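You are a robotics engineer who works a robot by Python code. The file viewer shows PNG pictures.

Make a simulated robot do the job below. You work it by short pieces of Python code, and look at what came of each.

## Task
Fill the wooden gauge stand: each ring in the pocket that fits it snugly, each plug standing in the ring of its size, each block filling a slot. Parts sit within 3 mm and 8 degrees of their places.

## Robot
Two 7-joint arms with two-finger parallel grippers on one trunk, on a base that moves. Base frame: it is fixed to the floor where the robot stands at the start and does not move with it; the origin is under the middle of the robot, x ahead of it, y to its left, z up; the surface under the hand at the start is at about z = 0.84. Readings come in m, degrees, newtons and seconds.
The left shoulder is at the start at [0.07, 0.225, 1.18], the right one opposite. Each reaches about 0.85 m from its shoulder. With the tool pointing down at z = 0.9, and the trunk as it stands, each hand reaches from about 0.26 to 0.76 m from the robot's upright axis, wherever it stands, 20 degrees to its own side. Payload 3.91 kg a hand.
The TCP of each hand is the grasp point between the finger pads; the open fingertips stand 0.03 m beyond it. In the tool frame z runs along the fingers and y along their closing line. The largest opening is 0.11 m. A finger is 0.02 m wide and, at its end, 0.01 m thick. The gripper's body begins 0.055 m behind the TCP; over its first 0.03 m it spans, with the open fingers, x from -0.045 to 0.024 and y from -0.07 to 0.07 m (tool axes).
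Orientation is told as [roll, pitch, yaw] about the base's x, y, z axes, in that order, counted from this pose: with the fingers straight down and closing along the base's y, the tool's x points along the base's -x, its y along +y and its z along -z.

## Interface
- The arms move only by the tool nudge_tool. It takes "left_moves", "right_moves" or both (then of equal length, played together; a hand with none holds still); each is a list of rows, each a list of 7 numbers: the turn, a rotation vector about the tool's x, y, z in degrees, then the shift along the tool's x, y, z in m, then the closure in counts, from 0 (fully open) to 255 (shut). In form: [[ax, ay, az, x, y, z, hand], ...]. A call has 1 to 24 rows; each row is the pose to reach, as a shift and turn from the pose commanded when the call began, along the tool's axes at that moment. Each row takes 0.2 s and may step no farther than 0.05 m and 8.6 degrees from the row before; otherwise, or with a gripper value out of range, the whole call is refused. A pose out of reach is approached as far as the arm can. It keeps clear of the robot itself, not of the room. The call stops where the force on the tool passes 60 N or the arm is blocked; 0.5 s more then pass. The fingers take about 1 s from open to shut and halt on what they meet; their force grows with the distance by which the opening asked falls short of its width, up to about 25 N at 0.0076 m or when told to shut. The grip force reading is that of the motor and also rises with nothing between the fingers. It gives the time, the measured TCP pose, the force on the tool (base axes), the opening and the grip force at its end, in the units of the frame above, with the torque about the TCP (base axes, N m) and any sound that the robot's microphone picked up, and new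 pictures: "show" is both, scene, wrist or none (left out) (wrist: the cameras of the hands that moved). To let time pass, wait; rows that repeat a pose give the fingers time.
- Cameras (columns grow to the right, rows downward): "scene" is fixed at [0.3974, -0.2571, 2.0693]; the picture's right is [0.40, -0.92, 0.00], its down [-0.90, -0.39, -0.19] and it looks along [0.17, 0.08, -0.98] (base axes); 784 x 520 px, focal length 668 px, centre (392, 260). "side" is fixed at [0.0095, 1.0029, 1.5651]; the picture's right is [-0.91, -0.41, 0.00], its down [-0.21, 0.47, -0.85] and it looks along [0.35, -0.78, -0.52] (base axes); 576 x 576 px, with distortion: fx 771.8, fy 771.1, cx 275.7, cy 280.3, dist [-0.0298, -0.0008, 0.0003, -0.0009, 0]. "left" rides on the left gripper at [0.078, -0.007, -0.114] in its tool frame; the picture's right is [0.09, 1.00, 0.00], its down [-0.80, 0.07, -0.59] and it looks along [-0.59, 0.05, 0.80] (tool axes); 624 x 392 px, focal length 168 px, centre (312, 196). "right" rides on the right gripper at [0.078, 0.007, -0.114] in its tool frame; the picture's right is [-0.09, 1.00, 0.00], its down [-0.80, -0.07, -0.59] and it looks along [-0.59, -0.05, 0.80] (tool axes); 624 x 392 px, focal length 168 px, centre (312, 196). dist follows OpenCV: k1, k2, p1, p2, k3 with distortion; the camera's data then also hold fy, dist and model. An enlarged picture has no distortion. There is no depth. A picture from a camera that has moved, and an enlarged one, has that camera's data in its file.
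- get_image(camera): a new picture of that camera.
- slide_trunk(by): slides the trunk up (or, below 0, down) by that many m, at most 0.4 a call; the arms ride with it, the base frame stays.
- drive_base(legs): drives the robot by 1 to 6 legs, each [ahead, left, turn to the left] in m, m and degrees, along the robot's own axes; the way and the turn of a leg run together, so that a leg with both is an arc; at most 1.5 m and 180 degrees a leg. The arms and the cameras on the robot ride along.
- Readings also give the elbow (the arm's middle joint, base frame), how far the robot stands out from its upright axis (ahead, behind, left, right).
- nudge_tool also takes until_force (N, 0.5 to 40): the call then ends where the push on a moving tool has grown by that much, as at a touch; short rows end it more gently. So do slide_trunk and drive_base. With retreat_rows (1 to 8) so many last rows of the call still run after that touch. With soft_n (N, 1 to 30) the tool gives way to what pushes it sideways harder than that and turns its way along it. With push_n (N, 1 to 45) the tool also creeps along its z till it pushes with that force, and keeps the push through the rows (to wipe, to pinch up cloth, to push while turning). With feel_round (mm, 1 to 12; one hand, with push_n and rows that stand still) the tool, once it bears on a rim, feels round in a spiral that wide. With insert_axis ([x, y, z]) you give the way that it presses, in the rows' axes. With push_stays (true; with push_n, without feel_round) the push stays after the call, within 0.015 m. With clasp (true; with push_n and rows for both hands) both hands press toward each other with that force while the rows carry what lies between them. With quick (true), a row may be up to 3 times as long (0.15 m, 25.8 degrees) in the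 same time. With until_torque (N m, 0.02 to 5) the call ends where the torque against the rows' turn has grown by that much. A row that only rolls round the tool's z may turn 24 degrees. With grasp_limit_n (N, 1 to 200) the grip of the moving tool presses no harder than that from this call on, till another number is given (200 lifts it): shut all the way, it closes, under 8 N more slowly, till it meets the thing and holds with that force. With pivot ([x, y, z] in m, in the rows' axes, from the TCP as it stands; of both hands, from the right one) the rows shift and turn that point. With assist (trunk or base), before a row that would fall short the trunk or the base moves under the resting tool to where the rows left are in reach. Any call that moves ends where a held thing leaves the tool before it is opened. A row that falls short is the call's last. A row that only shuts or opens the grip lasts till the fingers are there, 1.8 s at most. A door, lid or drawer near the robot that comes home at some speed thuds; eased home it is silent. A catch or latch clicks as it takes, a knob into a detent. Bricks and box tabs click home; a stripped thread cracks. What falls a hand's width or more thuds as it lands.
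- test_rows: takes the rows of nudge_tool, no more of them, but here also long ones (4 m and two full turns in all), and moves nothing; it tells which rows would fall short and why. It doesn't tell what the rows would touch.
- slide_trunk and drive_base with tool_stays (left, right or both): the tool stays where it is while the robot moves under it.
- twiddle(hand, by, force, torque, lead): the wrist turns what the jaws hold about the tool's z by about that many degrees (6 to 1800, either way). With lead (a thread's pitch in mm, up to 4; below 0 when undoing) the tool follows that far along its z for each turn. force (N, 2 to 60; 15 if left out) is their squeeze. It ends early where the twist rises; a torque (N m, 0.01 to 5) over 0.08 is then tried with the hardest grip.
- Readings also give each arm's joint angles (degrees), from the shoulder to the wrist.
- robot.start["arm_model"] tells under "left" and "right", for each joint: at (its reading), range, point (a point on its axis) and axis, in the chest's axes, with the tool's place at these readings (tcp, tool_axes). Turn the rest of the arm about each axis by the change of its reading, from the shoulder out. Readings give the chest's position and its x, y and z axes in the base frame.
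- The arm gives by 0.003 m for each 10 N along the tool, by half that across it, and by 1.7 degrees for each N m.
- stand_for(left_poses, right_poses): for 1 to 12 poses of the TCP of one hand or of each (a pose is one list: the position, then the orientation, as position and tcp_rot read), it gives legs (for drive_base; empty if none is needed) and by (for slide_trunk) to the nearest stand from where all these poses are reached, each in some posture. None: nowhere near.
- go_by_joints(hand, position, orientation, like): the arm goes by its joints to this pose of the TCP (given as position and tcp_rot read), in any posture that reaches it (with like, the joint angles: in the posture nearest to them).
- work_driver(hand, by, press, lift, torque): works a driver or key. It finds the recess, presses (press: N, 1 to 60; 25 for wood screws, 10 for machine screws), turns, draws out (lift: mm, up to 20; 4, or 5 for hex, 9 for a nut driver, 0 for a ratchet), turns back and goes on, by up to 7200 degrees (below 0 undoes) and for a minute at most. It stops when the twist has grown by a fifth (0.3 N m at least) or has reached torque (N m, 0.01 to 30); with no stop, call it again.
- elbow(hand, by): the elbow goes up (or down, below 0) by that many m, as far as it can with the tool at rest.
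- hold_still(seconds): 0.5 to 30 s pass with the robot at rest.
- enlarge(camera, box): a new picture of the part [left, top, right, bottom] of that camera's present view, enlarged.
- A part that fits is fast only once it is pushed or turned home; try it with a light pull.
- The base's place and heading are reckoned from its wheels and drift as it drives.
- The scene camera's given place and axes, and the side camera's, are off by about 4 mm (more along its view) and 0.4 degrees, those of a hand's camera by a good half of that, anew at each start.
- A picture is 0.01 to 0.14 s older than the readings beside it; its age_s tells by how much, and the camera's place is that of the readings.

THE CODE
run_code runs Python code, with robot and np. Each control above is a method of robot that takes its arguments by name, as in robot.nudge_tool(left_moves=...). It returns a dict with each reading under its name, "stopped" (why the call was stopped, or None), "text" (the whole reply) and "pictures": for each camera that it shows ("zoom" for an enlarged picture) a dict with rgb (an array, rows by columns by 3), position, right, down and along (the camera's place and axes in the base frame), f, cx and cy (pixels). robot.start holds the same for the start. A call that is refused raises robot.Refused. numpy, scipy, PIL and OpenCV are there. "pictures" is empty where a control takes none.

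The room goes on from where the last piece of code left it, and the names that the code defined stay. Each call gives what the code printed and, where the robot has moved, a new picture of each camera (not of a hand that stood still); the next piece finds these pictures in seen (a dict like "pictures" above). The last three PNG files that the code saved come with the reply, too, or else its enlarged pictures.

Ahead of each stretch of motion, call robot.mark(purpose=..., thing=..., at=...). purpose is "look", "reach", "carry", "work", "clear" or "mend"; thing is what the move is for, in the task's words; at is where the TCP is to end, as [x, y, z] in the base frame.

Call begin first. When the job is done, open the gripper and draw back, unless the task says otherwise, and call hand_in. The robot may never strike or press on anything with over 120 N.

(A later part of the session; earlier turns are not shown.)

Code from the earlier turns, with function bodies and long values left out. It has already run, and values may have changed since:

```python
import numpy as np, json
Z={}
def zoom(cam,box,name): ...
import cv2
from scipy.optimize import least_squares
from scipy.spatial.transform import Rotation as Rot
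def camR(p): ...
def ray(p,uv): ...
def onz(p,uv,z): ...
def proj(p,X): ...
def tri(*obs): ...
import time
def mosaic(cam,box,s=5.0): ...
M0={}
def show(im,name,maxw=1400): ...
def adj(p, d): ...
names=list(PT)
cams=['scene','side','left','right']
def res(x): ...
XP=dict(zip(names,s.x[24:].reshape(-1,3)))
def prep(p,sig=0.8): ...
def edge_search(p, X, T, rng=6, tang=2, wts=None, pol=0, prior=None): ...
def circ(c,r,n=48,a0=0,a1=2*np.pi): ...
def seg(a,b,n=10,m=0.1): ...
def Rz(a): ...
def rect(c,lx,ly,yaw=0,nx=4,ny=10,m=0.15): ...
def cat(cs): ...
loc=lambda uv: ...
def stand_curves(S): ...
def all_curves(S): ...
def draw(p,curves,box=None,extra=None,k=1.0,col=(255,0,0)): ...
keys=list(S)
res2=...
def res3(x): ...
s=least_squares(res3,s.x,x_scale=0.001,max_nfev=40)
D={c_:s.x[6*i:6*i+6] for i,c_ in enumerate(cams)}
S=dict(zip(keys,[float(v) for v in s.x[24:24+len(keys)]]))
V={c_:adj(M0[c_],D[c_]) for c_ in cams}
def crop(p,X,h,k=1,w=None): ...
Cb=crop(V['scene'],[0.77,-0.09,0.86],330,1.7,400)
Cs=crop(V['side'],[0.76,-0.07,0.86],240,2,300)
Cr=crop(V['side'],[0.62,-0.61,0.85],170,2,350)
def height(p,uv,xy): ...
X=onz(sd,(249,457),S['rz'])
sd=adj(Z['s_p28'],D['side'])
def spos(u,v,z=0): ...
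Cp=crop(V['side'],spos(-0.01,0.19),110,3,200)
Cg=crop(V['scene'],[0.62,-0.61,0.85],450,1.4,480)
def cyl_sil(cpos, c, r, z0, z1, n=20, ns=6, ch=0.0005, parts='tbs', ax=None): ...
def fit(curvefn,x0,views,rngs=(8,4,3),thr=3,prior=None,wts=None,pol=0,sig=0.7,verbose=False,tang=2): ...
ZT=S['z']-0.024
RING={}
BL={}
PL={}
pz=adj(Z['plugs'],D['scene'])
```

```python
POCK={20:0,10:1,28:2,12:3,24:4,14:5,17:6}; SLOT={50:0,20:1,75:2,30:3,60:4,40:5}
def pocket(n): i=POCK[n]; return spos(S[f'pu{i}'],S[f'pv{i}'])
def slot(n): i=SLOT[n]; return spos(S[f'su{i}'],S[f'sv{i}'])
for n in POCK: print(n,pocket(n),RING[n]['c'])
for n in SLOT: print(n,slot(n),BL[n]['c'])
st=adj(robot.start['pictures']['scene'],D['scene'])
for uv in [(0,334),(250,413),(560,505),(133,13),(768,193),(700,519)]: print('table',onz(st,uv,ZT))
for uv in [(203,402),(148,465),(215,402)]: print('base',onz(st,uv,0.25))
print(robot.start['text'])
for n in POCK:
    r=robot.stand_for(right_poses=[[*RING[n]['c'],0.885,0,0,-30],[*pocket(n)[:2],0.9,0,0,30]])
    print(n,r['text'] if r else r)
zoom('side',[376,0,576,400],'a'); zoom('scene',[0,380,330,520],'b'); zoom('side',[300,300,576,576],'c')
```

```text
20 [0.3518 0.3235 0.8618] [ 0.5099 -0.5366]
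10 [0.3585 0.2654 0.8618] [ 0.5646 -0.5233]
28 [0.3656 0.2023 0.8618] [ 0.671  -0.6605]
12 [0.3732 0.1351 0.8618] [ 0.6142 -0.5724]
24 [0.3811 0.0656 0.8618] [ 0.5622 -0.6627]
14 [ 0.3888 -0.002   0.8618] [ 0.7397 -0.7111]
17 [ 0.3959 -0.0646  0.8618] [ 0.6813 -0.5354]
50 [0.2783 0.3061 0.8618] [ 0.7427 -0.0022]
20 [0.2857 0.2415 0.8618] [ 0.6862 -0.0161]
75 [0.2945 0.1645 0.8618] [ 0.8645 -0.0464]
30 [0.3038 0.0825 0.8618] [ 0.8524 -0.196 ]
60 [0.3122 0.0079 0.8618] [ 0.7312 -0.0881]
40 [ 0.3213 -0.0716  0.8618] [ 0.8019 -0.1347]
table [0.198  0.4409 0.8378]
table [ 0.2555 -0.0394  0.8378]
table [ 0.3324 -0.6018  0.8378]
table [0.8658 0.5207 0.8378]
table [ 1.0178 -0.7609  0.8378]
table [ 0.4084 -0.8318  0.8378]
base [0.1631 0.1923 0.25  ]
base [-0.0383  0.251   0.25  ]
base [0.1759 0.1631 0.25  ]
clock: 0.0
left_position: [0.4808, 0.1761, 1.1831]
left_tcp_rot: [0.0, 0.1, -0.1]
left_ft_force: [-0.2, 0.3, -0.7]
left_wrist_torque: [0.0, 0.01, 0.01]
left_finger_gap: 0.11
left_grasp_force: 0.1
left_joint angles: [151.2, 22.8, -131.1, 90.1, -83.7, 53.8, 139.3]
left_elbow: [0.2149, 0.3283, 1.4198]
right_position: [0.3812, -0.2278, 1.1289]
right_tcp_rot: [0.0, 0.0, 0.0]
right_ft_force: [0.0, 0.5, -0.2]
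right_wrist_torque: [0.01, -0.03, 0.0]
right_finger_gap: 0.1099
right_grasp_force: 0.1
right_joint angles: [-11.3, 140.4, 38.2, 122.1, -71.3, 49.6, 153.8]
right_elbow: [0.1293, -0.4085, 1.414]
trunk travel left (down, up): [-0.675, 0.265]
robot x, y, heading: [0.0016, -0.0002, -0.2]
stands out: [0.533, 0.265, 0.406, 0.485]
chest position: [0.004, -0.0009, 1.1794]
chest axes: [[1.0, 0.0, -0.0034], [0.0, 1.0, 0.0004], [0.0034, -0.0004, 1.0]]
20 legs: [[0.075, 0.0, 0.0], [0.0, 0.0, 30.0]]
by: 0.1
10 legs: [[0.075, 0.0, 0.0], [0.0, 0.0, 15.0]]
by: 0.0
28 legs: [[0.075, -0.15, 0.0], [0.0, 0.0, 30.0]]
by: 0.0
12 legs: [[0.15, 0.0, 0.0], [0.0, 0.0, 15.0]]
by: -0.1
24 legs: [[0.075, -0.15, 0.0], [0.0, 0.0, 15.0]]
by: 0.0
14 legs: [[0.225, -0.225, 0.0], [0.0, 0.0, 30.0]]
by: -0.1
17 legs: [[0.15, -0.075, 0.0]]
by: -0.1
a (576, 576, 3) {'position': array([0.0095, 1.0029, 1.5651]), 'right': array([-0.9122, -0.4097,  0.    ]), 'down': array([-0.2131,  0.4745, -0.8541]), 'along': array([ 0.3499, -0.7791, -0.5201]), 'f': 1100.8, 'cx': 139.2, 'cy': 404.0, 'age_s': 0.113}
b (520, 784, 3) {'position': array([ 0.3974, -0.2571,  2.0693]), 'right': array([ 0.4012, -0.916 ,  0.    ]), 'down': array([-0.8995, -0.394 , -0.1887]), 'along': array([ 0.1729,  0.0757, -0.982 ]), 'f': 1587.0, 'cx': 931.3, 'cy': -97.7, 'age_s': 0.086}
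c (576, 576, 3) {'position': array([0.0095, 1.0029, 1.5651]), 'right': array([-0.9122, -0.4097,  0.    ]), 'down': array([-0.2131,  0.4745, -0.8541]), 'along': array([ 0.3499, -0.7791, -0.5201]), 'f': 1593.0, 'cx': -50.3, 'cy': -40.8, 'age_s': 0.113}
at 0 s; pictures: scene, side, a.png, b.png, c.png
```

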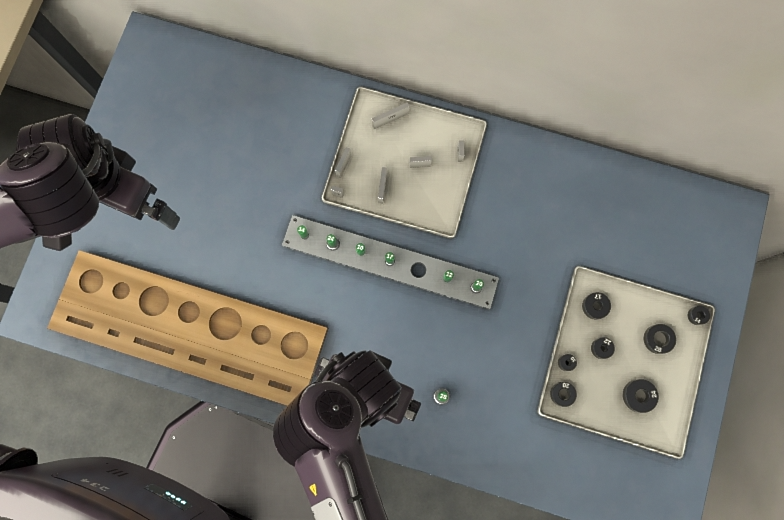

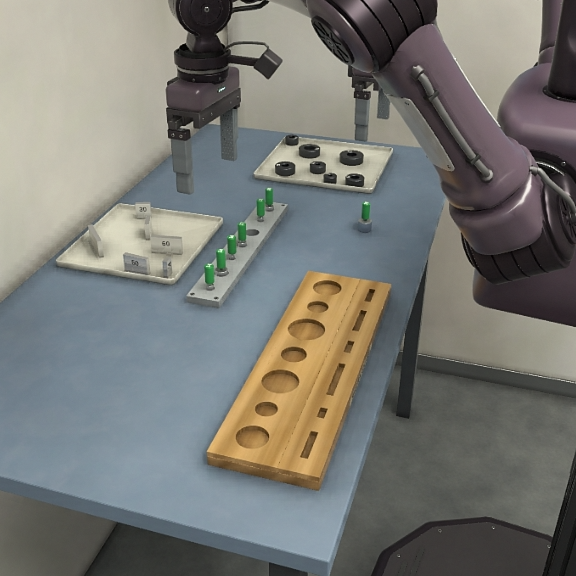

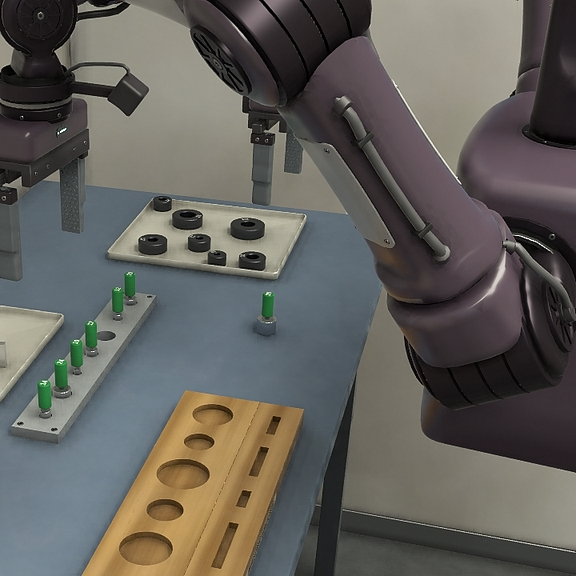

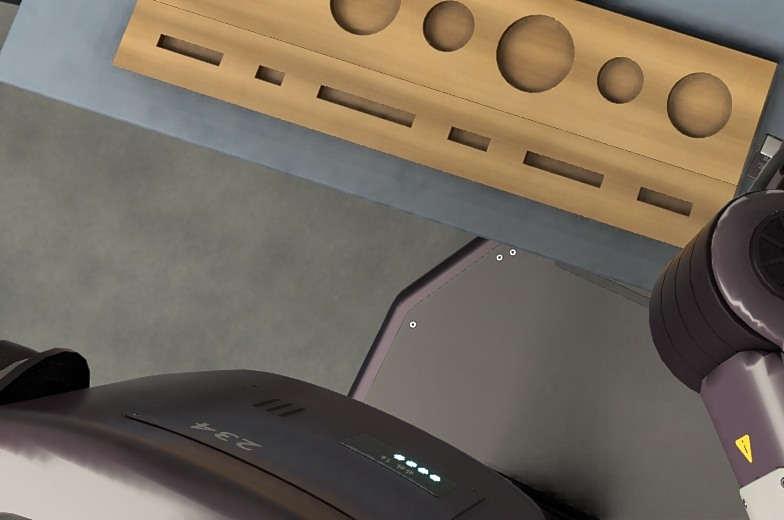

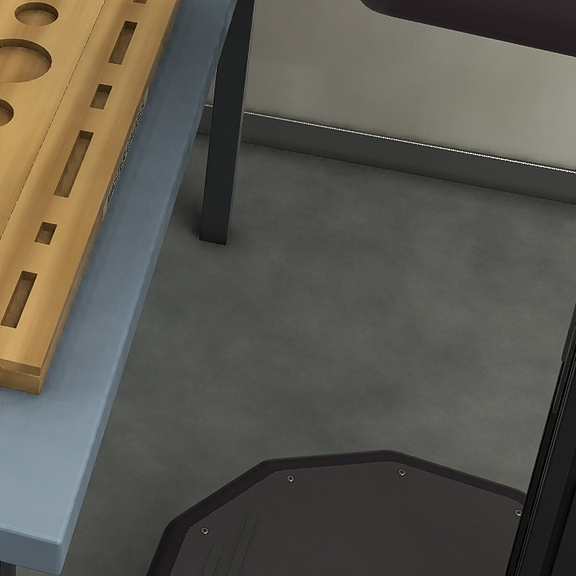

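```python
def ony(p,uv,y):
    o,d=ray(p,uv); return o+d*(y-o[1])/d[1]
a=adj(Z['a'],D['side']); c=adj(Z['c'],D['side'])
for y in (0.15,0.1,0.05,0.0): print(y,'torso corner',ony(a,(423,428),y),'column',ony(c,(512,570),y),ony(c,(572,320),y))
print('leg foot',onz(c,(213,244),0))
for z in (0.2,0.25,0.3): print('base',z,onz(c,(170,525),z),onz(c,(265,462),z),onz(c,(390,451),z),onz(adj(Z['b'],D['scene']),(395,298),z),onz(adj(Z['b'],D['scene']),(480,238),z))
AM=robot.start['arm_model']
def rotm(a,t):
    K=np.array([[0,-a[2],a[1]],[a[2],0,-a[0]],[-a[1],a[0],0]]); return np.eye(3)+np.sin(t)*K+(1-np.cos(t))*K@K
for h in AM:
    m=AM[h]; m['ax']=np.array(m['axis'])/np.linalg.norm(m['axis'],axis=1,keepdims=True); m['pt']=np.array(m['point']); m['lo'],m['hi']=np.array(m['range']).T
def fk(h,q):
    m=AM[h]; R=np.eye(3); t=np.zeros(3); ax=[];pt=[]
    for i in range(7):
        ax.append(R@m['ax'][i]); pt.append(R@m['pt'][i]+t)
        Ri=rotm(m['ax'][i],np.radians(q[i]-m['at'][i])); t=t+R@(m['pt'][i]-Ri@m['pt'][i]); R=R@Ri
    return R@np.array(m['tcp'])+t,R@np.array(m['tool_axes']).T,np.array(ax),np.array(pt)
R0=np.diag([-1.,1,-1])
def Rtool(rpy): return Rot.from_euler('xyz',rpy,degrees=True).as_matrix()@R0
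def ik(h,p,R,q0,n=60,marg=2,null=0.0):
    m=AM[h]; q=np.array(q0,float); lo,hi=m['lo']+marg,m['hi']-marg
    for it in range(n):
        P,Rr,ax,pt=fk(h,q); e=np.r_[p-P,0.3*Rot.from_matrix(R@Rr.T).as_rotvec()]
        if np.linalg.norm(e)<2e-4: break
        J=np.r_[np.cross(ax,P-pt).T,0.3*ax.T]; free=np.ones(7,bool)
        for _ in range(4):
            Jf=J*free; dq=np.degrees(Jf.T@np.linalg.solve(Jf@Jf.T+1e-4*np.eye(6),e))
            bad=((q>=hi-1e-6)&(dq>0))|((q<=lo+1e-6)&(dq<0))
            if not bad.any(): break
            free&=~bad
        dq*=min(1,15/max(np.abs(dq).max(),1e-9)); q=np.clip(q+dq,lo,hi)
    return q,np.linalg.norm(e)
for h in AM:
    m=AM[h]; print(h,[round(float(np.linalg.norm(fk(h,[m['at'][0],m['at'][1],m['at'][2],e,0,0,0])[3][5]-m['pt'][1])),3) for e in (2,10,20,30,45,60,90,120,144)])
    print(fk(h,[0]*7)[3],fk(h,[0]*7)[0],fk(h,[0]*7)[2],fk(h,[0]*7)[1])
```

```text
0.15 torso corner [0.1209 0.15   1.0388] column [-0.0469  0.15    0.5912] [-0.0418  0.15    0.833 ]
0.1 torso corner [0.1273 0.1    1.0081] column [-0.0503  0.1     0.5342] [-0.0449  0.1     0.7902]
0.05 torso corner [0.1338 0.05   0.9774] column [-0.0537  0.05    0.4773] [-0.048   0.05    0.7474]
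0.0 torso corner [0.1402 0.     0.9466] column [-0.0571  0.      0.4203] [-0.0511  0.      0.7046]
leg foot [ 0.3923 -0.7723  0.    ]
base 0.2 [ 0.2613 -0.1048  0.2   ] [ 0.1926 -0.2268  0.2   ] [ 0.0721 -0.2977  0.2   ] [0.0584 0.2665 0.2   ] [0.1572 0.208  0.2   ]
base 0.25 [ 0.2522 -0.0642  0.25  ] [ 0.186  -0.1817  0.25  ] [ 0.0698 -0.25    0.25  ] [0.0675 0.2524 0.25  ] [0.1637 0.1955 0.25  ]
base 0.3 [ 0.243  -0.0236  0.3   ] [ 0.1793 -0.1366  0.3   ] [ 0.0676 -0.2023  0.3   ] [0.0766 0.2383 0.3   ] [0.1701 0.1829 0.3   ]
left [0.661, 0.661, 0.657, 0.648, 0.626, 0.592, 0.497, 0.368, 0.249]
[[ 0.066   0.1555  0.0004]
 [ 0.066   0.2255  0.0004]
 [ 0.0663  0.2254 -0.0896]
 [ 0.087   0.2253 -0.2995]
 [ 0.0679  0.2252 -0.5846]
 [ 0.0681  0.2252 -0.6596]
 [ 0.0683  0.2252 -0.7146]] [ 0.0688  0.2251 -0.8496] [[ 0.     -1.      0.0004]
 [ 1.      0.      0.0034]
 [-0.0033  0.0003  1.    ]
 [-0.     -1.      0.0003]
 [ 1.     -0.0001  0.0034]
 [-0.0001 -1.      0.0004]
 [-0.0034  0.0004  1.    ]] [[-1.      0.      0.0034]
 [ 0.      1.     -0.0004]
 [-0.0034 -0.0004 -1.    ]]
right [0.661, 0.661, 0.657, 0.648, 0.626, 0.592, 0.497, 0.368, 0.249]
[[ 0.066  -0.1545  0.0005]
 [ 0.066  -0.2245  0.0005]
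 [ 0.0663 -0.2245 -0.0895]
 [ 0.087  -0.2246 -0.2994]
 [ 0.068  -0.2247 -0.5845]
 [ 0.0682 -0.2247 -0.6595]
 [ 0.0684 -0.2247 -0.7145]] [ 0.0688 -0.2247 -0.8495] [[ 0.     -1.      0.0004]
 [-1.      0.     -0.0033]
 [ 0.0033 -0.0003 -1.    ]
 [ 0.     -1.      0.0003]
 [-1.     -0.0001 -0.0033]
 [ 0.0001 -1.      0.0002]
 [ 0.0035 -0.0002 -1.    ]] [[-1.     -0.      0.0035]
 [-0.      1.     -0.0002]
 [-0.0035 -0.0002 -1.    ]]
at 0 s; pictures: none, as the robot has not moved
```

```python
LAST=dict(robot.start)
def rows_from(p0,R0_,poses,hand):
    rows=[]
    for i,(p,R) in enumerate(poses):
        rv=np.degrees(Rot.from_matrix(R0_.T@R).as_rotvec()); hh=hand[i] if hasattr(hand,'__len__') else hand
        rows.append([float(v) for v in (*rv,*(R0_.T@(np.array(p)-p0)),hh)])
    return rows
def to_robot(st,p,yaw):
    bx,by,th,dz=st
    return Rz(-np.radians(th))@(np.array(p)-[bx,by,dz]),yaw-th
def tst(h,st,wps):
    poses=[]
    for p,y in wps:
        P,Y=to_robot(st,p,y); poses.append((P,Rtool([0,0,Y])))
    rows=rows_from(np.array(LAST[h+'_position']),Rtool(LAST[h+'_tcp_rot']),poses,0)
    return robot.test_rows(**{h+'_moves':rows})
t0=time.time()
st=(0.103,-0.135,30,0)
r=tst('right',st,[([0.51,-0.537,0.95],0),([0.51,-0.537,0.883],0),([0.51,-0.537,0.95],0),([0.5,-0.1,0.96],45),([0.352,0.3235,0.95],80),([0.352,0.3235,0.893],80)])
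print({k:v for k,v in r.items() if k!='pictures'},time.time()-t0)
r=tst('right',st,[([0.74,-0.711,0.95],0),([0.74,-0.711,0.883],0),([0.74,-0.711,0.95],0),([0.5,-0.3,0.96],45),([0.389,0.0,0.95],80),([0.389,0.0,0.893],80)])
print({k:v for k,v in r.items() if k!='pictures'},time.time()-t0)
```

```text
{'stopped': None, 'text': 'right hand would fall short: row 4, 5, 6 (row 4: joint 4, 5 at its end (1 is at the shoulder); short by 0.228 m and 23.0 degrees; no clear posture reaches the last pose from here; it does with the base 0.141 m ahead and 0.141 to the left; it does with the tool turned by [23.0, -19.0, 0.0] degrees about the base axes; with assist the robot looks for a place from which the rows are in reach)', 'right hand would fall short': 'row 4, 5, 6 (row 4: joint 4, 5 at its end (1 is at the shoulder); short by 0.228 m and 23.0 degrees; no clear posture reaches the last pose from here; it does with the base 0.141 m ahead and 0.141 to the left; it does with the tool turned by [23.0, -19.0, 0.0] degrees about the base axes; with assist the robot looks for a place from which the rows are in reach)'} 0.37680983543395996
{'stopped': None, 'text': 'right hand would fall short: row 4, 5, 6 (row 4: joint 4, 5 at its end (1 is at the shoulder); short by 0.022 m and 2.0 degrees; another posture of the arm reaches the last pose; with assist the robot looks for a place from which the rows are in reach)', 'right hand would fall short': 'row 4, 5, 6 (row 4: joint 4, 5 at its end (1 is at the shoulder); short by 0.022 m and 2.0 degrees; another posture of the arm reaches the last pose; with assist the robot looks for a place from which the rows are in reach)'} 0.6630387306213379
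at 0 s; pictures: scene, side
```

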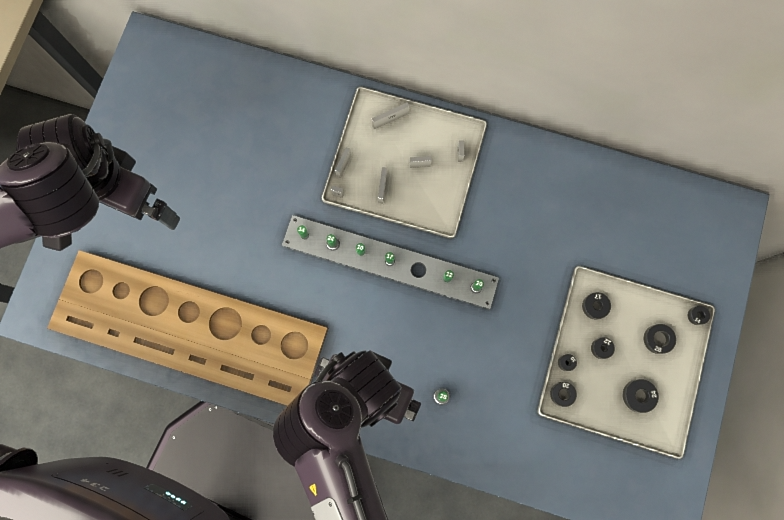

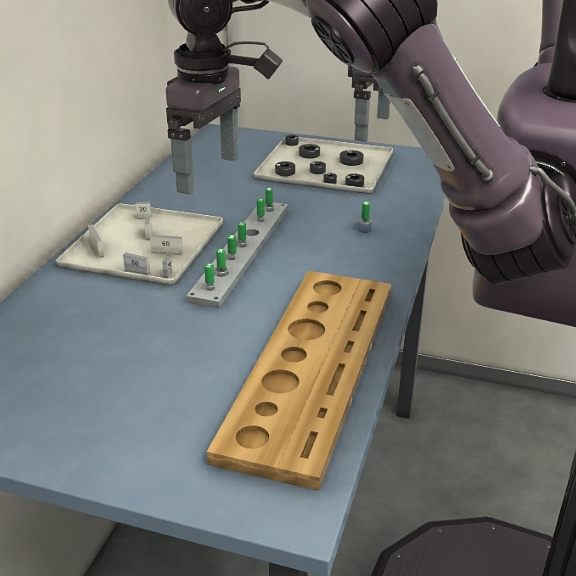

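```python
CH=np.array(robot.start['chest position'])
def fkv(h,Q):
    m=AM[h]; N=len(Q); R=np.tile(np.eye(3),(N,1,1)); t=np.zeros((N,3)); ax=[];pt=[]
    for i in range(7):
        ax.append(R@m['ax'][i]); pt.append(R@m['pt'][i]+t)
        Ri=Rot.from_rotvec(np.radians(Q[:,i]-m['at'][i])[:,None]*m['ax'][i]).as_matrix()
        t=t+np.einsum('nij,nj->ni',R,m['pt'][i]-Ri@m['pt'][i]); R=R@Ri
    return R@np.array(m['tcp'])+t,R@np.array(m['tool_axes']).T,np.stack(ax,1),np.stack(pt,1)
rng_=np.random.default_rng(0)
def family(h,p,N=300,it=60):
    m=AM[h]; Q=rng_.uniform(m['lo'],m['hi'],(N,7)); Q[:,6]=0; p=np.array(p)-CH
    for _ in range(it):
        P,R,ax,pt=fkv(h,Q); z=R[:,:,2]
        e=np.c_[p-P,0.3*(np.array([0,0,-1])-z)]
        J=np.concatenate([np.cross(ax,P[:,None]-pt),0.3*np.cross(ax,z[:,None])],2).transpose(0,2,1); J[:,:,6]=0
        for k in range(2):
            dq=np.degrees(np.einsum('nji,nj->ni',J,np.linalg.solve(J@J.transpose(0,2,1)+1e-4*np.eye(6),e[...,None])[...,0]))
            bad=((Q>=m['hi']-1e-6)&(dq>0))|((Q<=m['lo']+1e-6)&(dq<0)); J=J*(~bad)[:,None,:]
        dq*=np.minimum(1,20/np.abs(dq).max(1).clip(1e-9))[:,None]; Q=np.clip(Q+dq,m['lo'],m['hi'])
    ok=np.linalg.norm(e,axis=1)<5e-4
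    yaw=np.degrees(np.arctan2(-R[:,0,1],R[:,1,1]))
    mg=np.minimum(Q-m['lo'],m['hi']-Q)[:,:6].min(1)
    return Q[ok],yaw[ok],pt[ok,3]+CH,mg[ok]
for p in [(0.35,-0.225,0.9),(0.55,-0.225,0.9),(0.35,0,0.9),(0.45,0.2,0.9),(0.2,-0.75,0.9),(0.0,-0.6,0.9)]:
    Q,yw,el,mg=family('right',p); o=np.argsort(el[:,2]); print(p,len(Q))
    for i in o[np.linspace(0,len(o)-1,9).astype(int)] if len(o) else []: print('   ',np.round(Q[i,:6]),round(yw[i]),el[i].round(2),round(mg[i]))
```

```text
(0.35, -0.225, 0.9) 112
    [  97.   62. -101.  131.  -84.   -1.] 158 [ 0.23 -0.48  1.2 ] 0
    [  99.   62. -104.  131.  -83.   -0.] 158 [ 0.23 -0.48  1.2 ] 1
    [ 101.   62. -106.  131.  -82.    0.] 158 [ 0.23 -0.48  1.21] 2
    [ 114.   59. -121.  131.  -74.    3.] 160 [ 0.23 -0.47  1.24] 10
    [-56. 125.  47. 132. -67.   5.] 161 [ 0.23 -0.46  1.27] 10
    [-48. 130.  38. 133. -60.   7.] 163 [ 0.23 -0.45  1.3 ] 11
    [-44. 134.  32. 133. -55.   9.] 164 [ 0.23 -0.43  1.32] 11
    [-36. 147.  20. 134. -39.  12.] 168 [ 0.23 -0.38  1.38] 0
    [-36. 147.  19. 134. -39.  12.] 168 [ 0.23 -0.38  1.38] 0
(0.55, -0.225, 0.9) 73
    [ 94.  38. -99.  79. -84.   4.] 132 [ 0.32 -0.39  1.19] 0
    [ 94.  38. -99.  79. -84.   4.] 132 [ 0.32 -0.39  1.19] 0
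    [  94.   37. -100.   79.  -83.    5.] 132 [ 0.32 -0.39  1.2 ] 1
    [  95.   37. -102.   80.  -82.    6.] 132 [ 0.32 -0.39  1.2 ] 2
    [  99.   37. -107.   81.  -79.    9.] 134 [ 0.32 -0.39  1.21] 5
    [ 105.   35. -117.   82.  -73.   15.] 137 [ 0.32 -0.38  1.24] 11
    [ 112.   32. -129.   85.  -64.   21.] 141 [ 0.32 -0.37  1.27] 18
    [ 119.   26. -142.   87.  -53.   28.] 148 [ 0.32 -0.35  1.3 ] 5
    [ 121.   24. -147.   88.  -48.   30.] 151 [ 0.32 -0.34  1.31] 0
(0.35, 0, 0.9) 59
    [ 93.  15. -96. 112. -84.   1.] -173 [ 0.36 -0.28  1.19] 0
    [ 93.  15. -96. 112. -84.   1.] -173 [ 0.36 -0.28  1.2 ] 0
    [ 94.  15. -97. 113. -83.   2.] -172 [ 0.36 -0.28  1.2 ] 1
    [  99.   14. -101.  113.  -78.    4.] -171 [ 0.36 -0.28  1.22] 6
    [ 107.   12. -109.  115.  -69.    9.] -169 [ 0.36 -0.27  1.26] 15
    [ 117.    8. -118.  116.  -58.   14.] -165 [ 0.34 -0.25  1.31] 26
    [ 125.    3. -126.  117.  -46.   18.] -160 [ 0.32 -0.23  1.34] 21
    [ 136.   -6. -135.  119.  -28.   22.] -153 [ 0.28 -0.18  1.39] 12
    [ 150.  -22. -147.  120.   -0.   24.] -141 [ 0.22 -0.1   1.41] 0
(0.45, 0.2, 0.9) 0
(0.2, -0.75, 0.9) 226
    [  11.   38.   72.   75.   -0. -114.] -76 [ 0.12 -0.42  0.96] 1
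    [  15.   37.   77.   75.  -19. -115.] -63 [ 0.14 -0.42  0.96] 0
    [94. 50. 96. 56. 84.  8.] 164 [ 0.25 -0.47  1.19] 0
    [104.  50. 100.  60.  76.  19.] 158 [ 0.24 -0.47  1.22] 8
    [-66. 129. -76.  64.  66.  28.] 152 [ 0.23 -0.47  1.25] 0
    [ 15. 111. -60.  67. -55.  35.] 64 [ 0.05 -0.51  1.27] 29
    [-42. 128. -70.  72.  35.  43.] 129 [ 0.19 -0.47  1.3 ] 19
    [-32. 127. -68.  75.  18.  46.] 117 [ 0.16 -0.48  1.32] 20
    [159.  55. 115.  75.   0.  47.] 104 [ 0.13 -0.48  1.32] 11
(0.0, -0.6, 0.9) 170
    [ 95.  49.  92. 107.  84.   1.] 114 [ 0.25 -0.47  1.19] 0
    [-66. 131. -93. 109.  70.  10.] 110 [ 0.24 -0.46  1.26] 0
    [-55. 132. -96. 111.  62.  14.] 107 [ 0.22 -0.46  1.29] 11
    [136.  47.  82. 112.  53.  17.] 103 [ 0.2  -0.46  1.32] 31
    [154.  44.  79. 113.  37.  22.] 96 [ 0.16 -0.45  1.36] 16
    [  36.  147. -102.  114.  -32.   23.] 65 [-0.07 -0.41  1.37] 0
    [ -15.  138. -103.  114.   25.   25.] 91 [ 0.12 -0.44  1.38] 9
    [170.  41.  77. 115.  20.  25.] 89 [ 0.1  -0.44  1.39] 0
    [   8.  142. -103.  115.    0.   27.] 79 [ 0.03 -0.42  1.4 ] 5
at 0 s; pictures: none, as the robot has not moved
```

```python
import matplotlib
```

```text
Traceback (most recent call last):
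  File "code16", line 2, in <module>
    import matplotlib
ModuleNotFoundError: No module named 'matplotlib'
at 0 s; pictures: none, as the robot has not moved
```

```python
# sample: random j1..j4, solve j5,j6 analytically for tool-down
def sample(h,N):
    m=AM[h]; Q=rng_.uniform(m['lo'],m['hi'],(N,7)); Q[:,4:]=0
    P,R,ax,pt=fkv(h,Q); a5,a6,z0=ax[:,4],ax[:,5],R[:,:,2]; t=np.array([0,0,-1.])
    s6=(a5@t)/np.einsum('ni,ni->n',np.cross(a6,z0),a5); ok=np.abs(s6)<1; q6=np.arcsin(s6.clip(-1,1))
    b=np.cross(a5,z0); q5=np.arctan2(b@t,z0@t)
    Q[:,4]=np.degrees(q5); Q[:,5]=np.degrees(q6); ok&=np.abs(Q[:,4])<84
    Q=Q[ok]; P,R,ax,pt=fkv(h,Q)
    return Q,P+CH,np.degrees(np.arctan2(-R[:,0,1],R[:,1,1])),pt[:,3]+CH,np.minimum(Q-m['lo'],m['hi']-Q)[:,:6].min(1)
t0=time.time()
SM=[np.concatenate(x) for x in zip(*[sample('right',300000) for _ in range(8)])]
print(len(SM[0]),time.time()-t0)
Q,P,YW,EL,MG=SM
def wmap(z,sel):
    s=sel&(np.abs(P[:,2]-z)<0.015); xs=np.arange(0.75,-0.16,-0.05); ys=np.arange(0.3,-0.91,-0.05)
    print('      '+' '.join('%3d'%round(y*100) for y in ys))
    for x in xs:
        s2=s&(np.abs(P[:,0]-x)<0.0125); Py=P[s2,1]; M_=MG[s2]
        print('%5.2f '%x+' '.join(('%3d'%M_[np.abs(Py-y)<0.0125].max() if (np.abs(Py-y)<0.0125).any() else '  .') for y in ys))
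up=EL[:,2]>1.1
for z in (0.9,0.98):
    print('A',z); wmap(z,up&(Q[:,1]>90)); print('B',z); wmap(z,up&(Q[:,1]<90))
```

```text
.   .   .   .   .   .   .   .
 0.55   .   .   .   .   .   .   .   .   .   .   .   1   4   6   3   8   7   5   .   .   .   .   .   .   .
 0.50   .   .   .   .   .   .   .   .   .   .   .   5   6  12  15  14  15  12  12   6   .   .   .   .   .
 0.45   .   .   .   .   .   .   .   .   .   .   4   3  12  17  23  21  14  24  23  14  10   .   .   .   .
 0.40   .   .   .   .   .   .   .   .   .   1   6  13  18  23  24  27  27  27  28  28  19   8   .   .   .
 0.35   .   .   .   .   .   .   .   .   .   5  11   9  16  18  23  28  29  28  30  31  27  24   1   .   .
 0.30   .   .   .   .   .   .   .   .   .   5   4   3   6  10  15  20  26  26  27  32  28  33  22   .   .
 0.25   .   .   .   .   .   .   .   .   .   .   .   .   .   2   7  14  22  24  25  27  30  32  30  10   .
 0.20   .   .   .   .   .   .   .   .   .   .   .   .   .   .   1  11  17  22  24  26  26  34  38  26   .
 0.15   .   .   .   .   .   .   .   .   .   .   .   .   .   .   .   6  13  12  15  21  25  31  39  40   .
 0.10   .   .   .   .   .   .   .   .   .   .   .   .   .   .   .   0   3   5  11  16  22  29  38  40   .
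 0.05   .   .   .   .   .   .   .   .   .   .   .   .   .   .   .   .   1   4   8  13  18  25  35  41   .
-0.00   .   .   .   .   .   .   .   .   .   .   .   .   .   .   .   4  10   9  16  18  22  29  36  33   .
-0.05   .   .   .   .   .   .   .   .   .   .   .   .   .   .   0   8  16  21  19  25  29  31  32  27   .
-0.10   .   .   .   .   .   .   .   .   .   .   .   .   .   1   7  13  20  23  25  26  26  22  28   9   .
-0.15   .   .   .   .   .   .   .   .   0   4   3   3   2   3  10  16  17  18  19  15  17  18  15   .   .
B 0.9
       30  25  20  15  10   5   0  -5 -10 -15 -20 -25 -30 -35 -40 -45 -50 -55 -60 -65 -70 -75 -80 -85 -90
 0.75   .   .   .   .   .   .   .   .   .   .   .   .   .   .   .   .   .   .   .   .   .   .   .   .   .
 0.70   .   .   .   .   .   .   3   .   .   .   .   1   .   6   .   .   .   .   .   .   .   .   .   .   .
 0.65   .   .   .   .   .   .   7  13  13  13  13  13  13  13   7   9   .   .   .   .   .   .   .   .   .
 0.60   .   .   .   .   .   6  15  18  17  17  17  12  16  15  17  14  16   .   9   .   .   .   .   .   .
 0.55   .   .   .   .   1  12  18  18  20  12  16  17  16  13  17  20  19  16  11   1   .   .   .   .   .
 0.50   .   .   .   1  11  15  22  11  21  17  16  13  15  13  13  17  23  23  11  15   6   .   .   .   .
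 0.45   .   .   .   5  16  12  23  22  20  20  16  15  15   9  11  17  24  23  23  20  11  15   .   .   .
 0.40   .   .   .   8  14  22  26  25  23  17  17  13  13   8  10  18  24  28  28  24  20   8   2   .   .
 0.35   .   .   .   8  14  22  24  23  17  10  15  14   7   6  11  19  27  29  29  24  17  24  11   .   .
 0.30   .   .   .   7  15  21  22  14  10   6   4   4   3   5  10  21  25  30  31  33  31  30  13   .   .
 0.25   .   .   .   5  10  19  15   7   2   .   .   .   .   1   8  14  20  26  33  31  35  34  27   6   .
 0.20   .   .   .   3   8  16   8   1   .   .   .   .   .   .   2  10  18  27  34  32  36  37  34  27   .
 0.15   .   .   .   .   3  11   4   .   .   .   .   .   .   .   .   5  13  23  34  37  31  37  33  32   .
 0.10   .   .   .   .   .   2   3   .   .   .   .   .   .   .   .   3  11  22  32  33  34  35  28  24   .
 0.05   .   .   .   .   .   .   .   .   .   .   .   .   .   .   .   3  13  21  30  32  30  26  23  14   .
-0.00   .   .   .   .   .   .   .   .   .   .   .   .   .   .   .   4  14  22  30  31  29  22  17   7   .
-0.05   .   .   .   .   .   .   .   .   .   .   .   .   .   .   1   8  15  25  28  24  25  18   8   7   .
-0.10   .   .   .   .   .   .   .   .   .   .   .   .   .   0   7  14  20  24  21  22  18  11   7   7   .
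-0.15   .   .   .   .   .   .   .   .   .   .   .   .   .   6  13  16  18  19  18  13  11   .   .   .   .
A 0.98
       30  25  20  15  10   5   0  -5 -10 -15 -20 -25 -30 -35 -40 -45 -50 -55 -60 -65 -70 -75 -80 -85 -90
 0.75   .   .   .   .   .   .   .   .   .   .   .   .   .   .   .   .   .   .   .   .   .   .   .   .   .
 0.70   .   .   .   .   .   .   .   .   .   .   .   .   .   .   .   .   .   .   .   .   .   .   .   .   .
 0.65   .   .   .   .   .   .   .   .   .   .   .   .   .   .   .   .   .   .   .   .   .   .   .   .   .
 0.60   .   .   .   .   .   .   .   .   .   .   .   .   .   .   2   .   .   .   .   .   .   .   .   .   .
 0.55   .   .   .   .   .   .   .   .   .   .   .   0   7   7  11  11  10   5   1   4   .   .   .   .   .
 0.50   .   .   .   .   .   .   .   .   .   .   4  10   7  13   9  16  17  15  11   8   4   .   .   .   .
 0.45   .   .   .   .   .   .   .   .   .   3   6  11  15  16  18   3  12  17  21  19  12   9   .   .   .
 0.40   .   .   .   .   .   .   .   .   .   7   8  14  18  20  21  21  21  22  21  19  22  17   .   .   .
 0.35   .   .   .   .   .   .   .   .   1   8  10  10  12  16  21  22  20  21  21  24  24  24  14   .   .
 0.30   .   .   .   .   .   .   .   .   0   3   0   0   3   7  12  19  14  20   8  22  24  27  28   .   .
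 0.25   .   .   .   .   .   .   .   .   .   .   .   .   .   .   4  14  17  18  18  17  24  24  30  22   .
 0.20   .   .   .   .   .   .   .   .   .   .   .   .   .   .   .   8  10   9  13  17  21  25  30  33   .
 0.15   .   .   .   .   .   .   .   .   .   .   .   .   .   .   .   3   4   6   8  13  16  22  28  35   .
 0.10   .   .   .   .   .   .   .   .   .   .   .   .   .   .   .   .   .   .   5   8  12  22  27  37   .
 0.05   .   .   .   .   .   .   .   .   .   .   .   .   .   .   .   .   .   0   3   7  12  21  26  35   .
-0.00   .   .   .   .   .   .   .   .   .   .   .   .   .   .   .   1   0   1  10  13  18  24  29  35   .
-0.05   .   .   .   .   .   .   .   .   .   .   .   .   .   .   .   6  11  11  15  17  22  25  26  32   .
-0.10   .   .   .   .   .   .   .   .   .   .   .   .   .   .   3  10  16  14  15  18  19  20  27  20   .
-0.15   .   .   .   .   .   .   .   .   3   2   .   .   .   .   .   5  10  10  12  12  12  16  24   .   .
B 0.98
       30  25  20  15  10   5   0  -5 -10 -15 -20 -25 -30 -35 -40 -45 -50 -55 -60 -65 -70 -75 -80 -85 -90
 0.75   .   .   .   .   .   .   .   .   .   .   .   .   .   .   .   .   .   .   .   .   .   .   .   .   .
 0.70   .   .   .   .   .   .   .   .   .   .   .   .   .   .   .   .   .   .   .   .   .   .   .   .   .
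 0.65   .   .   .   .   .   .   .   7   7  10   8   7  10   7   5   .   .   .   .   .   .   .   .   .   .
 0.60   .   .   .   .   .   1  11   9  14  13  12   9  11  15  14  11   7   .   .   .   .   .   .   .   .
 0.55   .   .   .   .   6  13  12  19   6  14  15   9  11   9   7  20  18  16   8   .   .   .   .   .   .
 0.50   .   .   .   2   8  19  17  22  19  17  14  14  10   8  10  17  21  23  20  18   .   .   .   .   .
 0.45   .   .   .   7  16  18  25  21  18  17  13  12  10   6  11  16  20  11  16  21  17   .   .   .   .
 0.40   .   .   .   7  13  21  27  24  22  17  13   8   6   5  13  14  23  23  29  28  23  17   .   .   .
 0.35   .   .   .   8  18  25  27  22  15  12  10   8   2   5  12  19  24  25  24  30  21  27  11   .   .
 0.30   .   .   0  11  18  22  17  11   5   4   1   2   .   2   9  12  25  31  31  34  35  30  26   .   .
 0.25   .   .   .   9  16  18  14   4   .   .   .   .   .   .   2  12  20  27  35  32  34  30  29  17   .
 0.20   .   .   .   5  13  16   6   .   .   .   .   .   .   .   .   4  14  24  30  31  30  28  25  23   .
 0.15   .   .   .   2  10  12   1   .   .   .   .   .   .   .   .   1  12  21  24  30  27  27  23  13   .
 0.10   .   .   .   0   6   9   0   .   .   .   .   .   .   .   .   0   9  17  30  29  27  20  20  15   .
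 0.05   .   .   .   .   6   6   .   .   .   .   .   .   .   .   .   0   8  19  21  26  22  22  17  13   .
-0.00   .   .   .   .   0   5   .   .   .   .   .   .   .   .   .   3  10  20  27  24  23  15  12   0   .
-0.05   .   .   .   .   .   0   1   .   .   .   .   .   .   .   .   5  14  21  24  16  19  10   .   .   .
-0.10   .   .   .   .   .   .   0   0   .   .   .   .   .   .   4  10  20   9  19  16  11   5   .   .   .
-0.15   .   .   .   .   .   .   .   .   .   .   .   .   .   5  10  15  14  16   9   7   4   .   .   .   .
at 0 s; pictures: none, as the robot has not moved
```

```python
SM=[np.concatenate(x) for x in zip(*[sample('left',300000) for _ in range(12)])]
Q,P,YW,EL,MG=SM
keep=(EL[:,2]>0.98)&(Q[:,1]<90)&(Q[:,2]<-20)&(np.abs(Q[:,5])<90)
SMB=[a[keep] for a in SM]; Q,P,YW,EL,MG=SMB
rr=np.hypot(P[:,0]-0.07,P[:,1]-0.2246); az=np.degrees(np.arctan2(P[:,1]-0.2246,P[:,0]-0.07))
azs=np.arange(-60,121,15)
for z in (0.72,0.78,0.84,0.9):
    print('z',z,' '.join('%3d'%a for a in azs)); s=np.abs(P[:,2]-z)<0.015
    for r_ in (0.16,0.2,0.24,0.28,0.32,0.4,0.5,0.54,0.57,0.59,0.61,0.63):
        s2=s&(np.abs(rr-r_)<0.008); A=az[s2];M_=MG[s2]
        print(' %.2f '%r_,' '.join('%3d'%M_[np.abs(A-a)<5].max() if (np.abs(A-a)<5).any() else '  .' for a in azs))
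c=adj(Z['c'],D['side'])
for uv in [(245,143),(576,203),(205,135)]: print('wall foot',onz(c,uv,0))
st=adj(robot.start['pictures']['scene'],D['scene'])
for uv in [(784,258),(758,262)]: print(onz(st,uv,0))
```

```text
z 0.72 -60 -45 -30 -15   0  15  30  45  60  75  90 105 120
 0.16   15  16  17  17  17  18  16   .   .   .   .   .   .
 0.20   19  19  21  22  23  21  22  21   .   .   .   .   .
 0.24   19  20  24  25  26  27  27  28   .   .   .   .   .
 0.28   19  20  25  25  28  28  30  34   .   .   .   .   .
 0.32   16  23  25  27  26  29  30  35   .   .   .   .   .
 0.40   11  22  25  26  27  26  27  31  36   .   .   .   .
 0.50    2  11  21  25  24  26  29  29  35  46   .  42  31
 0.54    .   5  15  23  25  25  27  29  34  47  47  45  23
 0.57    .   .  10  20  19  20  25  22  27  36  44  30  10
 0.59    .   .   7  11   .   .   6  11  17  23  36  23  11
 0.61    .   .   .   .   .   .   .   .   4  14  20  16   9
 0.63    .   .   .   .   .   .   .   .   .   .   .   .   .
z 0.78 -60 -45 -30 -15   0  15  30  45  60  75  90 105 120
 0.16    8   7   8   8   7   8   5   .   .   .   .   .   .
 0.20   13  12  12  13  12  14  13   .   .   .   .   .   .
 0.24   18  17  16  18  18  18  18   .   .   .   .   .   .
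 0.28   21  23  23  22  17  22  22   .   .   .   .   .   .
 0.32   17  23  24  21  23  22  21   .   .   .   .   .   .
 0.40   12  21  24  22  23  23  22  21   .   .   .   .   .
 0.50    0  10  20  22  23  23  23  21  24   .   .   .  22
 0.54    .   4  18  22  23  22  23  22  25  29   .  26  19
 0.57    .   .  11  20  19  21  21  22  25  34  21  32  10
 0.59    .   .   8  14  15  17  19  18  23  29  35  18   2
 0.61    .   .   3   4   .   .   .   4   9  20  33  14   3
 0.63    .   .   .   .   .   .   .   .   0  11  21  13   5
z 0.84 -60 -45 -30 -15   0  15  30  45  60  75  90 105 120
 0.16    .   .   .   .   .   .   .   .   .   .   .   .   .
 0.20    4   5   3   3   5   5   .   .   .   .   .   .   .
 0.24   10  11  10  11   9  12  10   .   .   .   .   .   .
 0.28   16  17  17  18  17  14  12   .   .   .   .   .   .
 0.32   19  24  22  20  18  14  11   .   .   .   .   .   .
 0.40   11  21  23  20  16  17  13  11   .   .   .   .   .
 0.50    1  13  15  21  21  19  16  15  12   .   .   .   9
 0.54    .   6  15  21  19  19  18  17  14   .   .   .  11
 0.57    .   .  11  18  16  18  16  17  16  15   .  13   5
 0.59    .   .   8  15  16  15  15  17  16  19  24  13   0
 0.61    .   .   5   3   3   4   4   6   9  14  23   5   .
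 0.63    .   .   .   .   .   .   .   .   .   6  23   8   .
z 0.9 -60 -45 -30 -15   0  15  30  45  60  75  90 105 120
 0.16    .   .   .   .   .   .   .   .   .   .   .   .   .
 0.20    .   .   .   .   .   .   .   .   .   .   .   .   .
 0.24    5   5   5   5   6   6   .   .   .   .   .   .   .
 0.28   12  13  12  12  12   8   .   .   .   .   .   .   .
 0.32   19  20  21  20  14   7   2   .   .   .   .   .   .
 0.40   14  24  24  21  17  13   8   .   .   .   .   .   .
 0.50    1  12  22  20  19  13  11   7   .   .   .   .   .
 0.54    .   7  18  19  17  15  13   9   5   .   .   .   .
 0.57    .   0  14  18  15  12  12  11   7   1   .   .   .
 0.59    .   .   8  14  15  12  12  10   8   6   6   .   .
 0.61    .   .   .   5   4   5   4   4   3   5  12   0   .
 0.63    .   .   .   .   .   .   .   .   .   1  13   0   .
wall foot [ 0.4134 -1.0249  0.    ]
wall foot [-0.0812 -1.0859  0.    ]
wall foot [ 0.4773 -1.019   0.    ]
[ 1.2607 -1.2161  0.    ]
[ 1.2157 -1.1454  0.    ]
at 0 s; pictures: none, as the robot has not moved
```

```python
Q,P,YW,EL,MG=SM   # left-arm samples; mirror image holds for the right
keep=(EL[:,2]>0.98)&(Q[:,1]>90)&(np.abs(Q[:,5])<90)
SMA=[a[keep] for a in SM]; Q,P,YW,EL,MG=SMA
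rr=np.hypot(P[:,0]-0.07,P[:,1]-0.2246); az=np.degrees(np.arctan2(P[:,1]-0.2246,P[:,0]-0.07))
azs=np.arange(-60,151,15)
for z in (0.66,0.72,0.78,0.84,0.9,0.96):
    print('z%.2f '%z,' '.join('%3d'%a for a in azs)); s=np.abs(P[:,2]-z)<0.015
    for r_ in (0.16,0.2,0.24,0.28,0.32,0.4,0.45,0.5,0.54,0.57,0.59,0.61,0.63):
        s2=s&(np.abs(rr-r_)<0.008); A=az[s2];M_=MG[s2]
        print(' %.2f '%r_,' '.join('%3d'%M_[np.abs(A-a)<4].max() if (np.abs(A-a)<4).any() else '  .' for a in azs))
```

```text
z0.66  -60 -45 -30 -15   0  15  30  45  60  75  90 105 120 135 150
 0.16    .   .   .   .   0   .   .   8  23  26  25  26  25  24  27
 0.20    .   .   .   .   .   .   2   4  31  30  30  28  29  29  31
 0.24    .   .   .   .   .   .   .   3  35  36  35  36  35  33  35
 0.28    .   .   .   .   .   .   .   1  41  42  41  41  39  39  40
 0.32    .   .   .   .   .   .   .   .  47  48  47  44  46  41  37
 0.40    .   .   .   .   .   .   .   .   9  55  51  48  40  39  31
 0.45    .   .   .   .   .   .   .   .   .  56  55  50  39  37  26
 0.50    .   .   .   .   .   .   .   .   .   7  52  35  37  29  18
 0.54    .   .   .   .   .   .   .   .   .   .  19  30  34  20   6
 0.57    .   .   .   .   .   .   .   .   .   .   2  21  14   6   .
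 0.59    .   .   .   .   .   .   .   .   .   .   .   .   .   .   .
 0.61    .   .   .   .   .   .   .   .   .   .   .   .   .   .   .
 0.63    .   .   .   .   .   .   .   .   .   .   .   .   .   .   .
z0.72  -60 -45 -30 -15   0  15  30  45  60  75  90 105 120 135 150
 0.16    .   .   .   .   .   0   3  16  16  15  15  15  16  16  16
 0.20    .   .   .   .   .   .   9  21  20  20  20  18  20  20  22
 0.24    .   .   .   .   .   .   8  26  26  25  25  25  25  27  26
 0.28    .   .   .   .   .   .   7  32  32  31  30  30  33  33  30
 0.32    .   .   .   .   .   .   5  36  38  38  37  37  38  34  31
 0.40    .   .   .   .   .   .   2  12  47  45  41  42  37  31  27
 0.45    .   .   .   .   .   .   .   1  41  49  44  45  37  31  29
 0.50    .   .   .   .   .   .   .   .   2  53  50  44  34  30  23
 0.54    .   .   .   .   .   .   .   .   .  45  53  39  32  28  16
 0.57    .   .   .   .   .   .   .   .   .   .  46  34  26  19   4
 0.59    .   .   .   .   .   .   .   .   .   .  20  26  18  10   2
 0.61    .   .   .   .   .   .   .   .   .   .   2  16  15   5   .
 0.63    .   .   .   .   .   .   .   .   .   .   .   .   .   .   .
z0.78  -60 -45 -30 -15   0  15  30  45  60  75  90 105 120 135 150
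 0.16    .   .   .   .   2   4   7   7   8   7   6   4   5   6   7
 0.20    .   .   .   .   2   9  12  12  13  11  11  10  11  12  13
 0.24    .   .   .   .   4  13  18  19  19  17  16  16  17  18  19
 0.28    .   .   .   .   3   9  23  25  24  24  23  22  23  25  22
 0.32    .   .   .   .   0  10  21  31  31  30  25  29  29  30  21
 0.40    .   .   .   .   .   1  14  38  41  37  30  35  35  24  23
 0.45    .   .   .   .   .   .   5  18  42  41  34  38  32  22  21
 0.50    .   .   .   .   .   .   3  10  37  46  39  43  24  23  23
 0.54    .   .   .   .   .   .   .   .  18  46  46  39  25  24  19
 0.57    .   .   .   .   .   .   .   .   .  41  49  35  25  22  12
 0.59    .   .   .   .   .   .   .   .   .  13  47  27  21  15   4
 0.61    .   .   .   .   .   .   .   .   .   .  36  16  20  12   2
 0.63    .   .   .   .   .   .   .   .   .   .  19  14  16   9   .
z0.84  -60 -45 -30 -15   0  15  30  45  60  75  90 105 120 135 150
 0.16    .   .   .   .   .   .   .   .   .   .   .   .   .   .   .
 0.20    .   .   .   2   3   3   5   4   5   5   3   2   4   4   4
 0.24    .   .   .   2   8  10  11  12  10  11   8  10  10  11  11
 0.28    .   .   .   1  13  16  18  18  17  17  12  16  16  18  12
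 0.32    .   .   .   .   8  21  25  26  24  21  15  21  23  23  13
 0.40    .   .   .   .   0  12  26  33  33  29  20  27  32  14  13
 0.45    .   .   .   .   .   6  16  33  36  34  24  33  26  13  15
 0.50    .   .   .   .   .   0  10  24  36  38  31  35  17  15  18
 0.54    .   .   .   .   .   .   3  15  32  42  38  33  13  17  17
 0.57    .   .   .   .   .   .   1   5  19  42  42  29  17  17  12
 0.59    .   .   .   .   .   .   .   1  12  45  45  24  17  16   9
 0.61    .   .   .   .   .   .   .   .   1  22  44  21  19  15   5
 0.63    .   .   .   .   .   .   .   .   .   8  34  16  19  12   2
z0.90  -60 -45 -30 -15   0  15  30  45  60  75  90 105 120 135 150
 0.16    .   .   .   .   .   .   .   .   .   .   .   .   .   .   .
 0.20    .   .   .   .   .   .   .   .   .   .   .   .   .   .   .
 0.24    .   .   .   4   6   6   5   6   6   5   .   5   4   6   5
 0.28    .   .   .   4  12  12  13  13  13  11   0  10  12  12   4
 0.32    .   .   .   5  12  20  22  20  21  17   3  14  21  15   3
 0.40    .   .   .   .   6  16  27  29  28  22  11  22  24  10   7
 0.45    .   .   .   .   3  13  24  29  30  25  16  25  21   2   9
 0.50    .   .   .   .   .   4  18  29  32  29  23  29  14   8  12
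 0.54    .   .   .   .   .   0   9  22  33  35  31  33  14   7  10
 0.57    .   .   .   .   .   .   4  14  31  37  35  28  16   9  12
 0.59    .   .   .   .   .   .   0   9  21  39  40  32  19  11   9
 0.61    .   .   .   .   .   .   .   3  18  38  41  32  16  11   6
 0.63    .   .   .   .   .   .   .   .   4  28  40  24   8   6   3
z0.96  -60 -45 -30 -15   0  15  30  45  60  75  90 105 120 135 150
 0.16    .   .   .   .   .   .   .   .   .   .   .   .   .   .   .
 0.20    .   .   .   .   .   .   .   .   .   .   .   .   .   .   .
 0.24    .   .   1   2   3   2   2   3   2   0   .   2   2   2   .
 0.28    .   .   .   7  10  10  11  10  10   5   .   6  10   9   .
 0.32    .   .   .   8  16  18  18  18  16  10   .   7  16  10   .
 0.40    .   .   .   .  11  18  20  23  22  16   7  14  18   0   0
 0.45    .   .   .   .   5  15  18  22  25  21  11  18  15   .   2
 0.50    .   .   .   .   .   8  17  24  27  25  18  24  11   1   6
 0.54    .   .   .   .   .   2  13  22  26  25  26  26  12   2   7
 0.57    .   .   .   .   .   .   8  18  27  32  30  26  12   4   6
 0.59    .   .   .   .   .   .   2  14  24  33  35  28  15   6   6
 0.61    .   .   .   .   .   .   2  11  22  35  37  33  19   8   0
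 0.63    .   .   .   .   .   .   .   7  18  34  38  31  10   2   .
at 0 s; pictures: none, as the robot has not moved
```

```python
from scipy.ndimage import maximum_filter, minimum_filter
from scipy.interpolate import RegularGridInterpolator as RGI
t0=time.time()
RG=np.arange(0.10,0.681,0.01); AG=np.arange(-90,171,5.); ZG=np.arange(0.60,1.101,0.025)
MAP={b:np.full((len(RG),len(AG),len(ZG)),-5.) for b in 'AB'}
def addsamples(Q,P,YW,EL,MG):
    rr=np.hypot(P[:,0]-0.07,P[:,1]-0.2246); az=np.degrees(np.arctan2(P[:,1]-0.2246,P[:,0]-0.07))
    i=np.round((rr-RG[0])/0.01).astype(int); j=np.round((az-AG[0])/5).astype(int); k=np.round((P[:,2]-ZG[0])/0.025).astype(int)
    ok=(i>=0)&(i<len(RG))&(j>=0)&(j<len(AG))&(k>=0)&(k<len(ZG))&(EL[:,2]>1.05)&(np.abs(Q[:,5])<95)&(Q[:,3]>15)
    for b,sel in (('A',Q[:,1]>90),('B',(Q[:,1]<90)&(Q[:,2]<-20))):
        s=ok&sel; np.maximum.at(MAP[b],(i[s],j[s],k[s]),MG[s])
addsamples(*SM); n=0
while time.time()-t0<100: addsamples(*sample('left',300000)); n+=1
print(n)
MI={b:RGI((RG,AG,ZG),minimum_filter(maximum_filter(MAP[b],(1,3,3)),(1,3,3)),bounds_error=False,fill_value=-5) for b in 'AB'}
for b in 'AB':
    print(b,'    ',' '.join('%3d'%a for a in azs))
    for r_ in (0.2,0.24,0.3,0.4,0.45,0.5,0.54,0.57,0.6): print('%.2f  '%r_,' '.join('%3d'%MI[b]([r_,a,0.82])[0] for a in azs))
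```

```text
48
A      -60 -45 -30 -15   0  15  30  45  60  75  90 105 120 135 150
0.20    -4  -4  -4   0   4   6   7   7   7   6   5   5   5   6   7
0.24    -4  -4  -4   0   8  11  13  14  13  12  11  11  11  12  13
0.30    -4  -4  -4  -4   7  18  23  23  23  22  17  21  22  22  16
0.40    -5  -5  -5  -5   0  11  21  35  37  30  25  30  32  17  17
0.45    -5  -5  -5  -5  -5   4  15  32  37  35  29  34  27  16  17
0.50    -5  -5  -5  -5  -5  -5   7  18  39  39  36  38  18  17  20
0.54    -5  -5  -5  -5  -5  -5   0   8  28  43  42  33  18  19  18
0.57    -5  -5  -5  -5  -5  -5  -5   0  13  44  45  28  19  19  13
0.60    -5  -5  -5  -5  -5  -5  -5  -5  -5  17  45  22  20  14   3
B      -60 -45 -30 -15   0  15  30  45  60  75  90 105 120 135 150
0.20     6   7   7   7   7   7  -4  -4  -4  -4  -4  -4  -4  -4  -4
0.24    13  13  13  13  13  13   0  -4  -4  -4  -4  -4  -4  -4   0
0.30    19  23  22  21  20  18  14  -4  -4  -4  -4  -4  -4  -4  12
0.40    11  21  24  22  21  19  17  14  -5  -5  -5  -5  -5  13   5
0.45     5  16  24  22  21  20  17  16  -5  -5  -5  -5  -5  11   3
0.50    -5  11  23  22  21  20  20  17  15  -5  -5  -5  13   5  -3
0.54    -5   4  17  21  21  20  20  19  17  -4  -5  -4  10   2  -3
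0.57    -5  -5   9  19  19  19  19  19  19  20  -4  19   5   2  -3
0.60    -5  -5   4  12  10  11  10  13  16  20  27  -2  -5  -5  -5
at 0 s; pictures: none, as the robot has not moved
```

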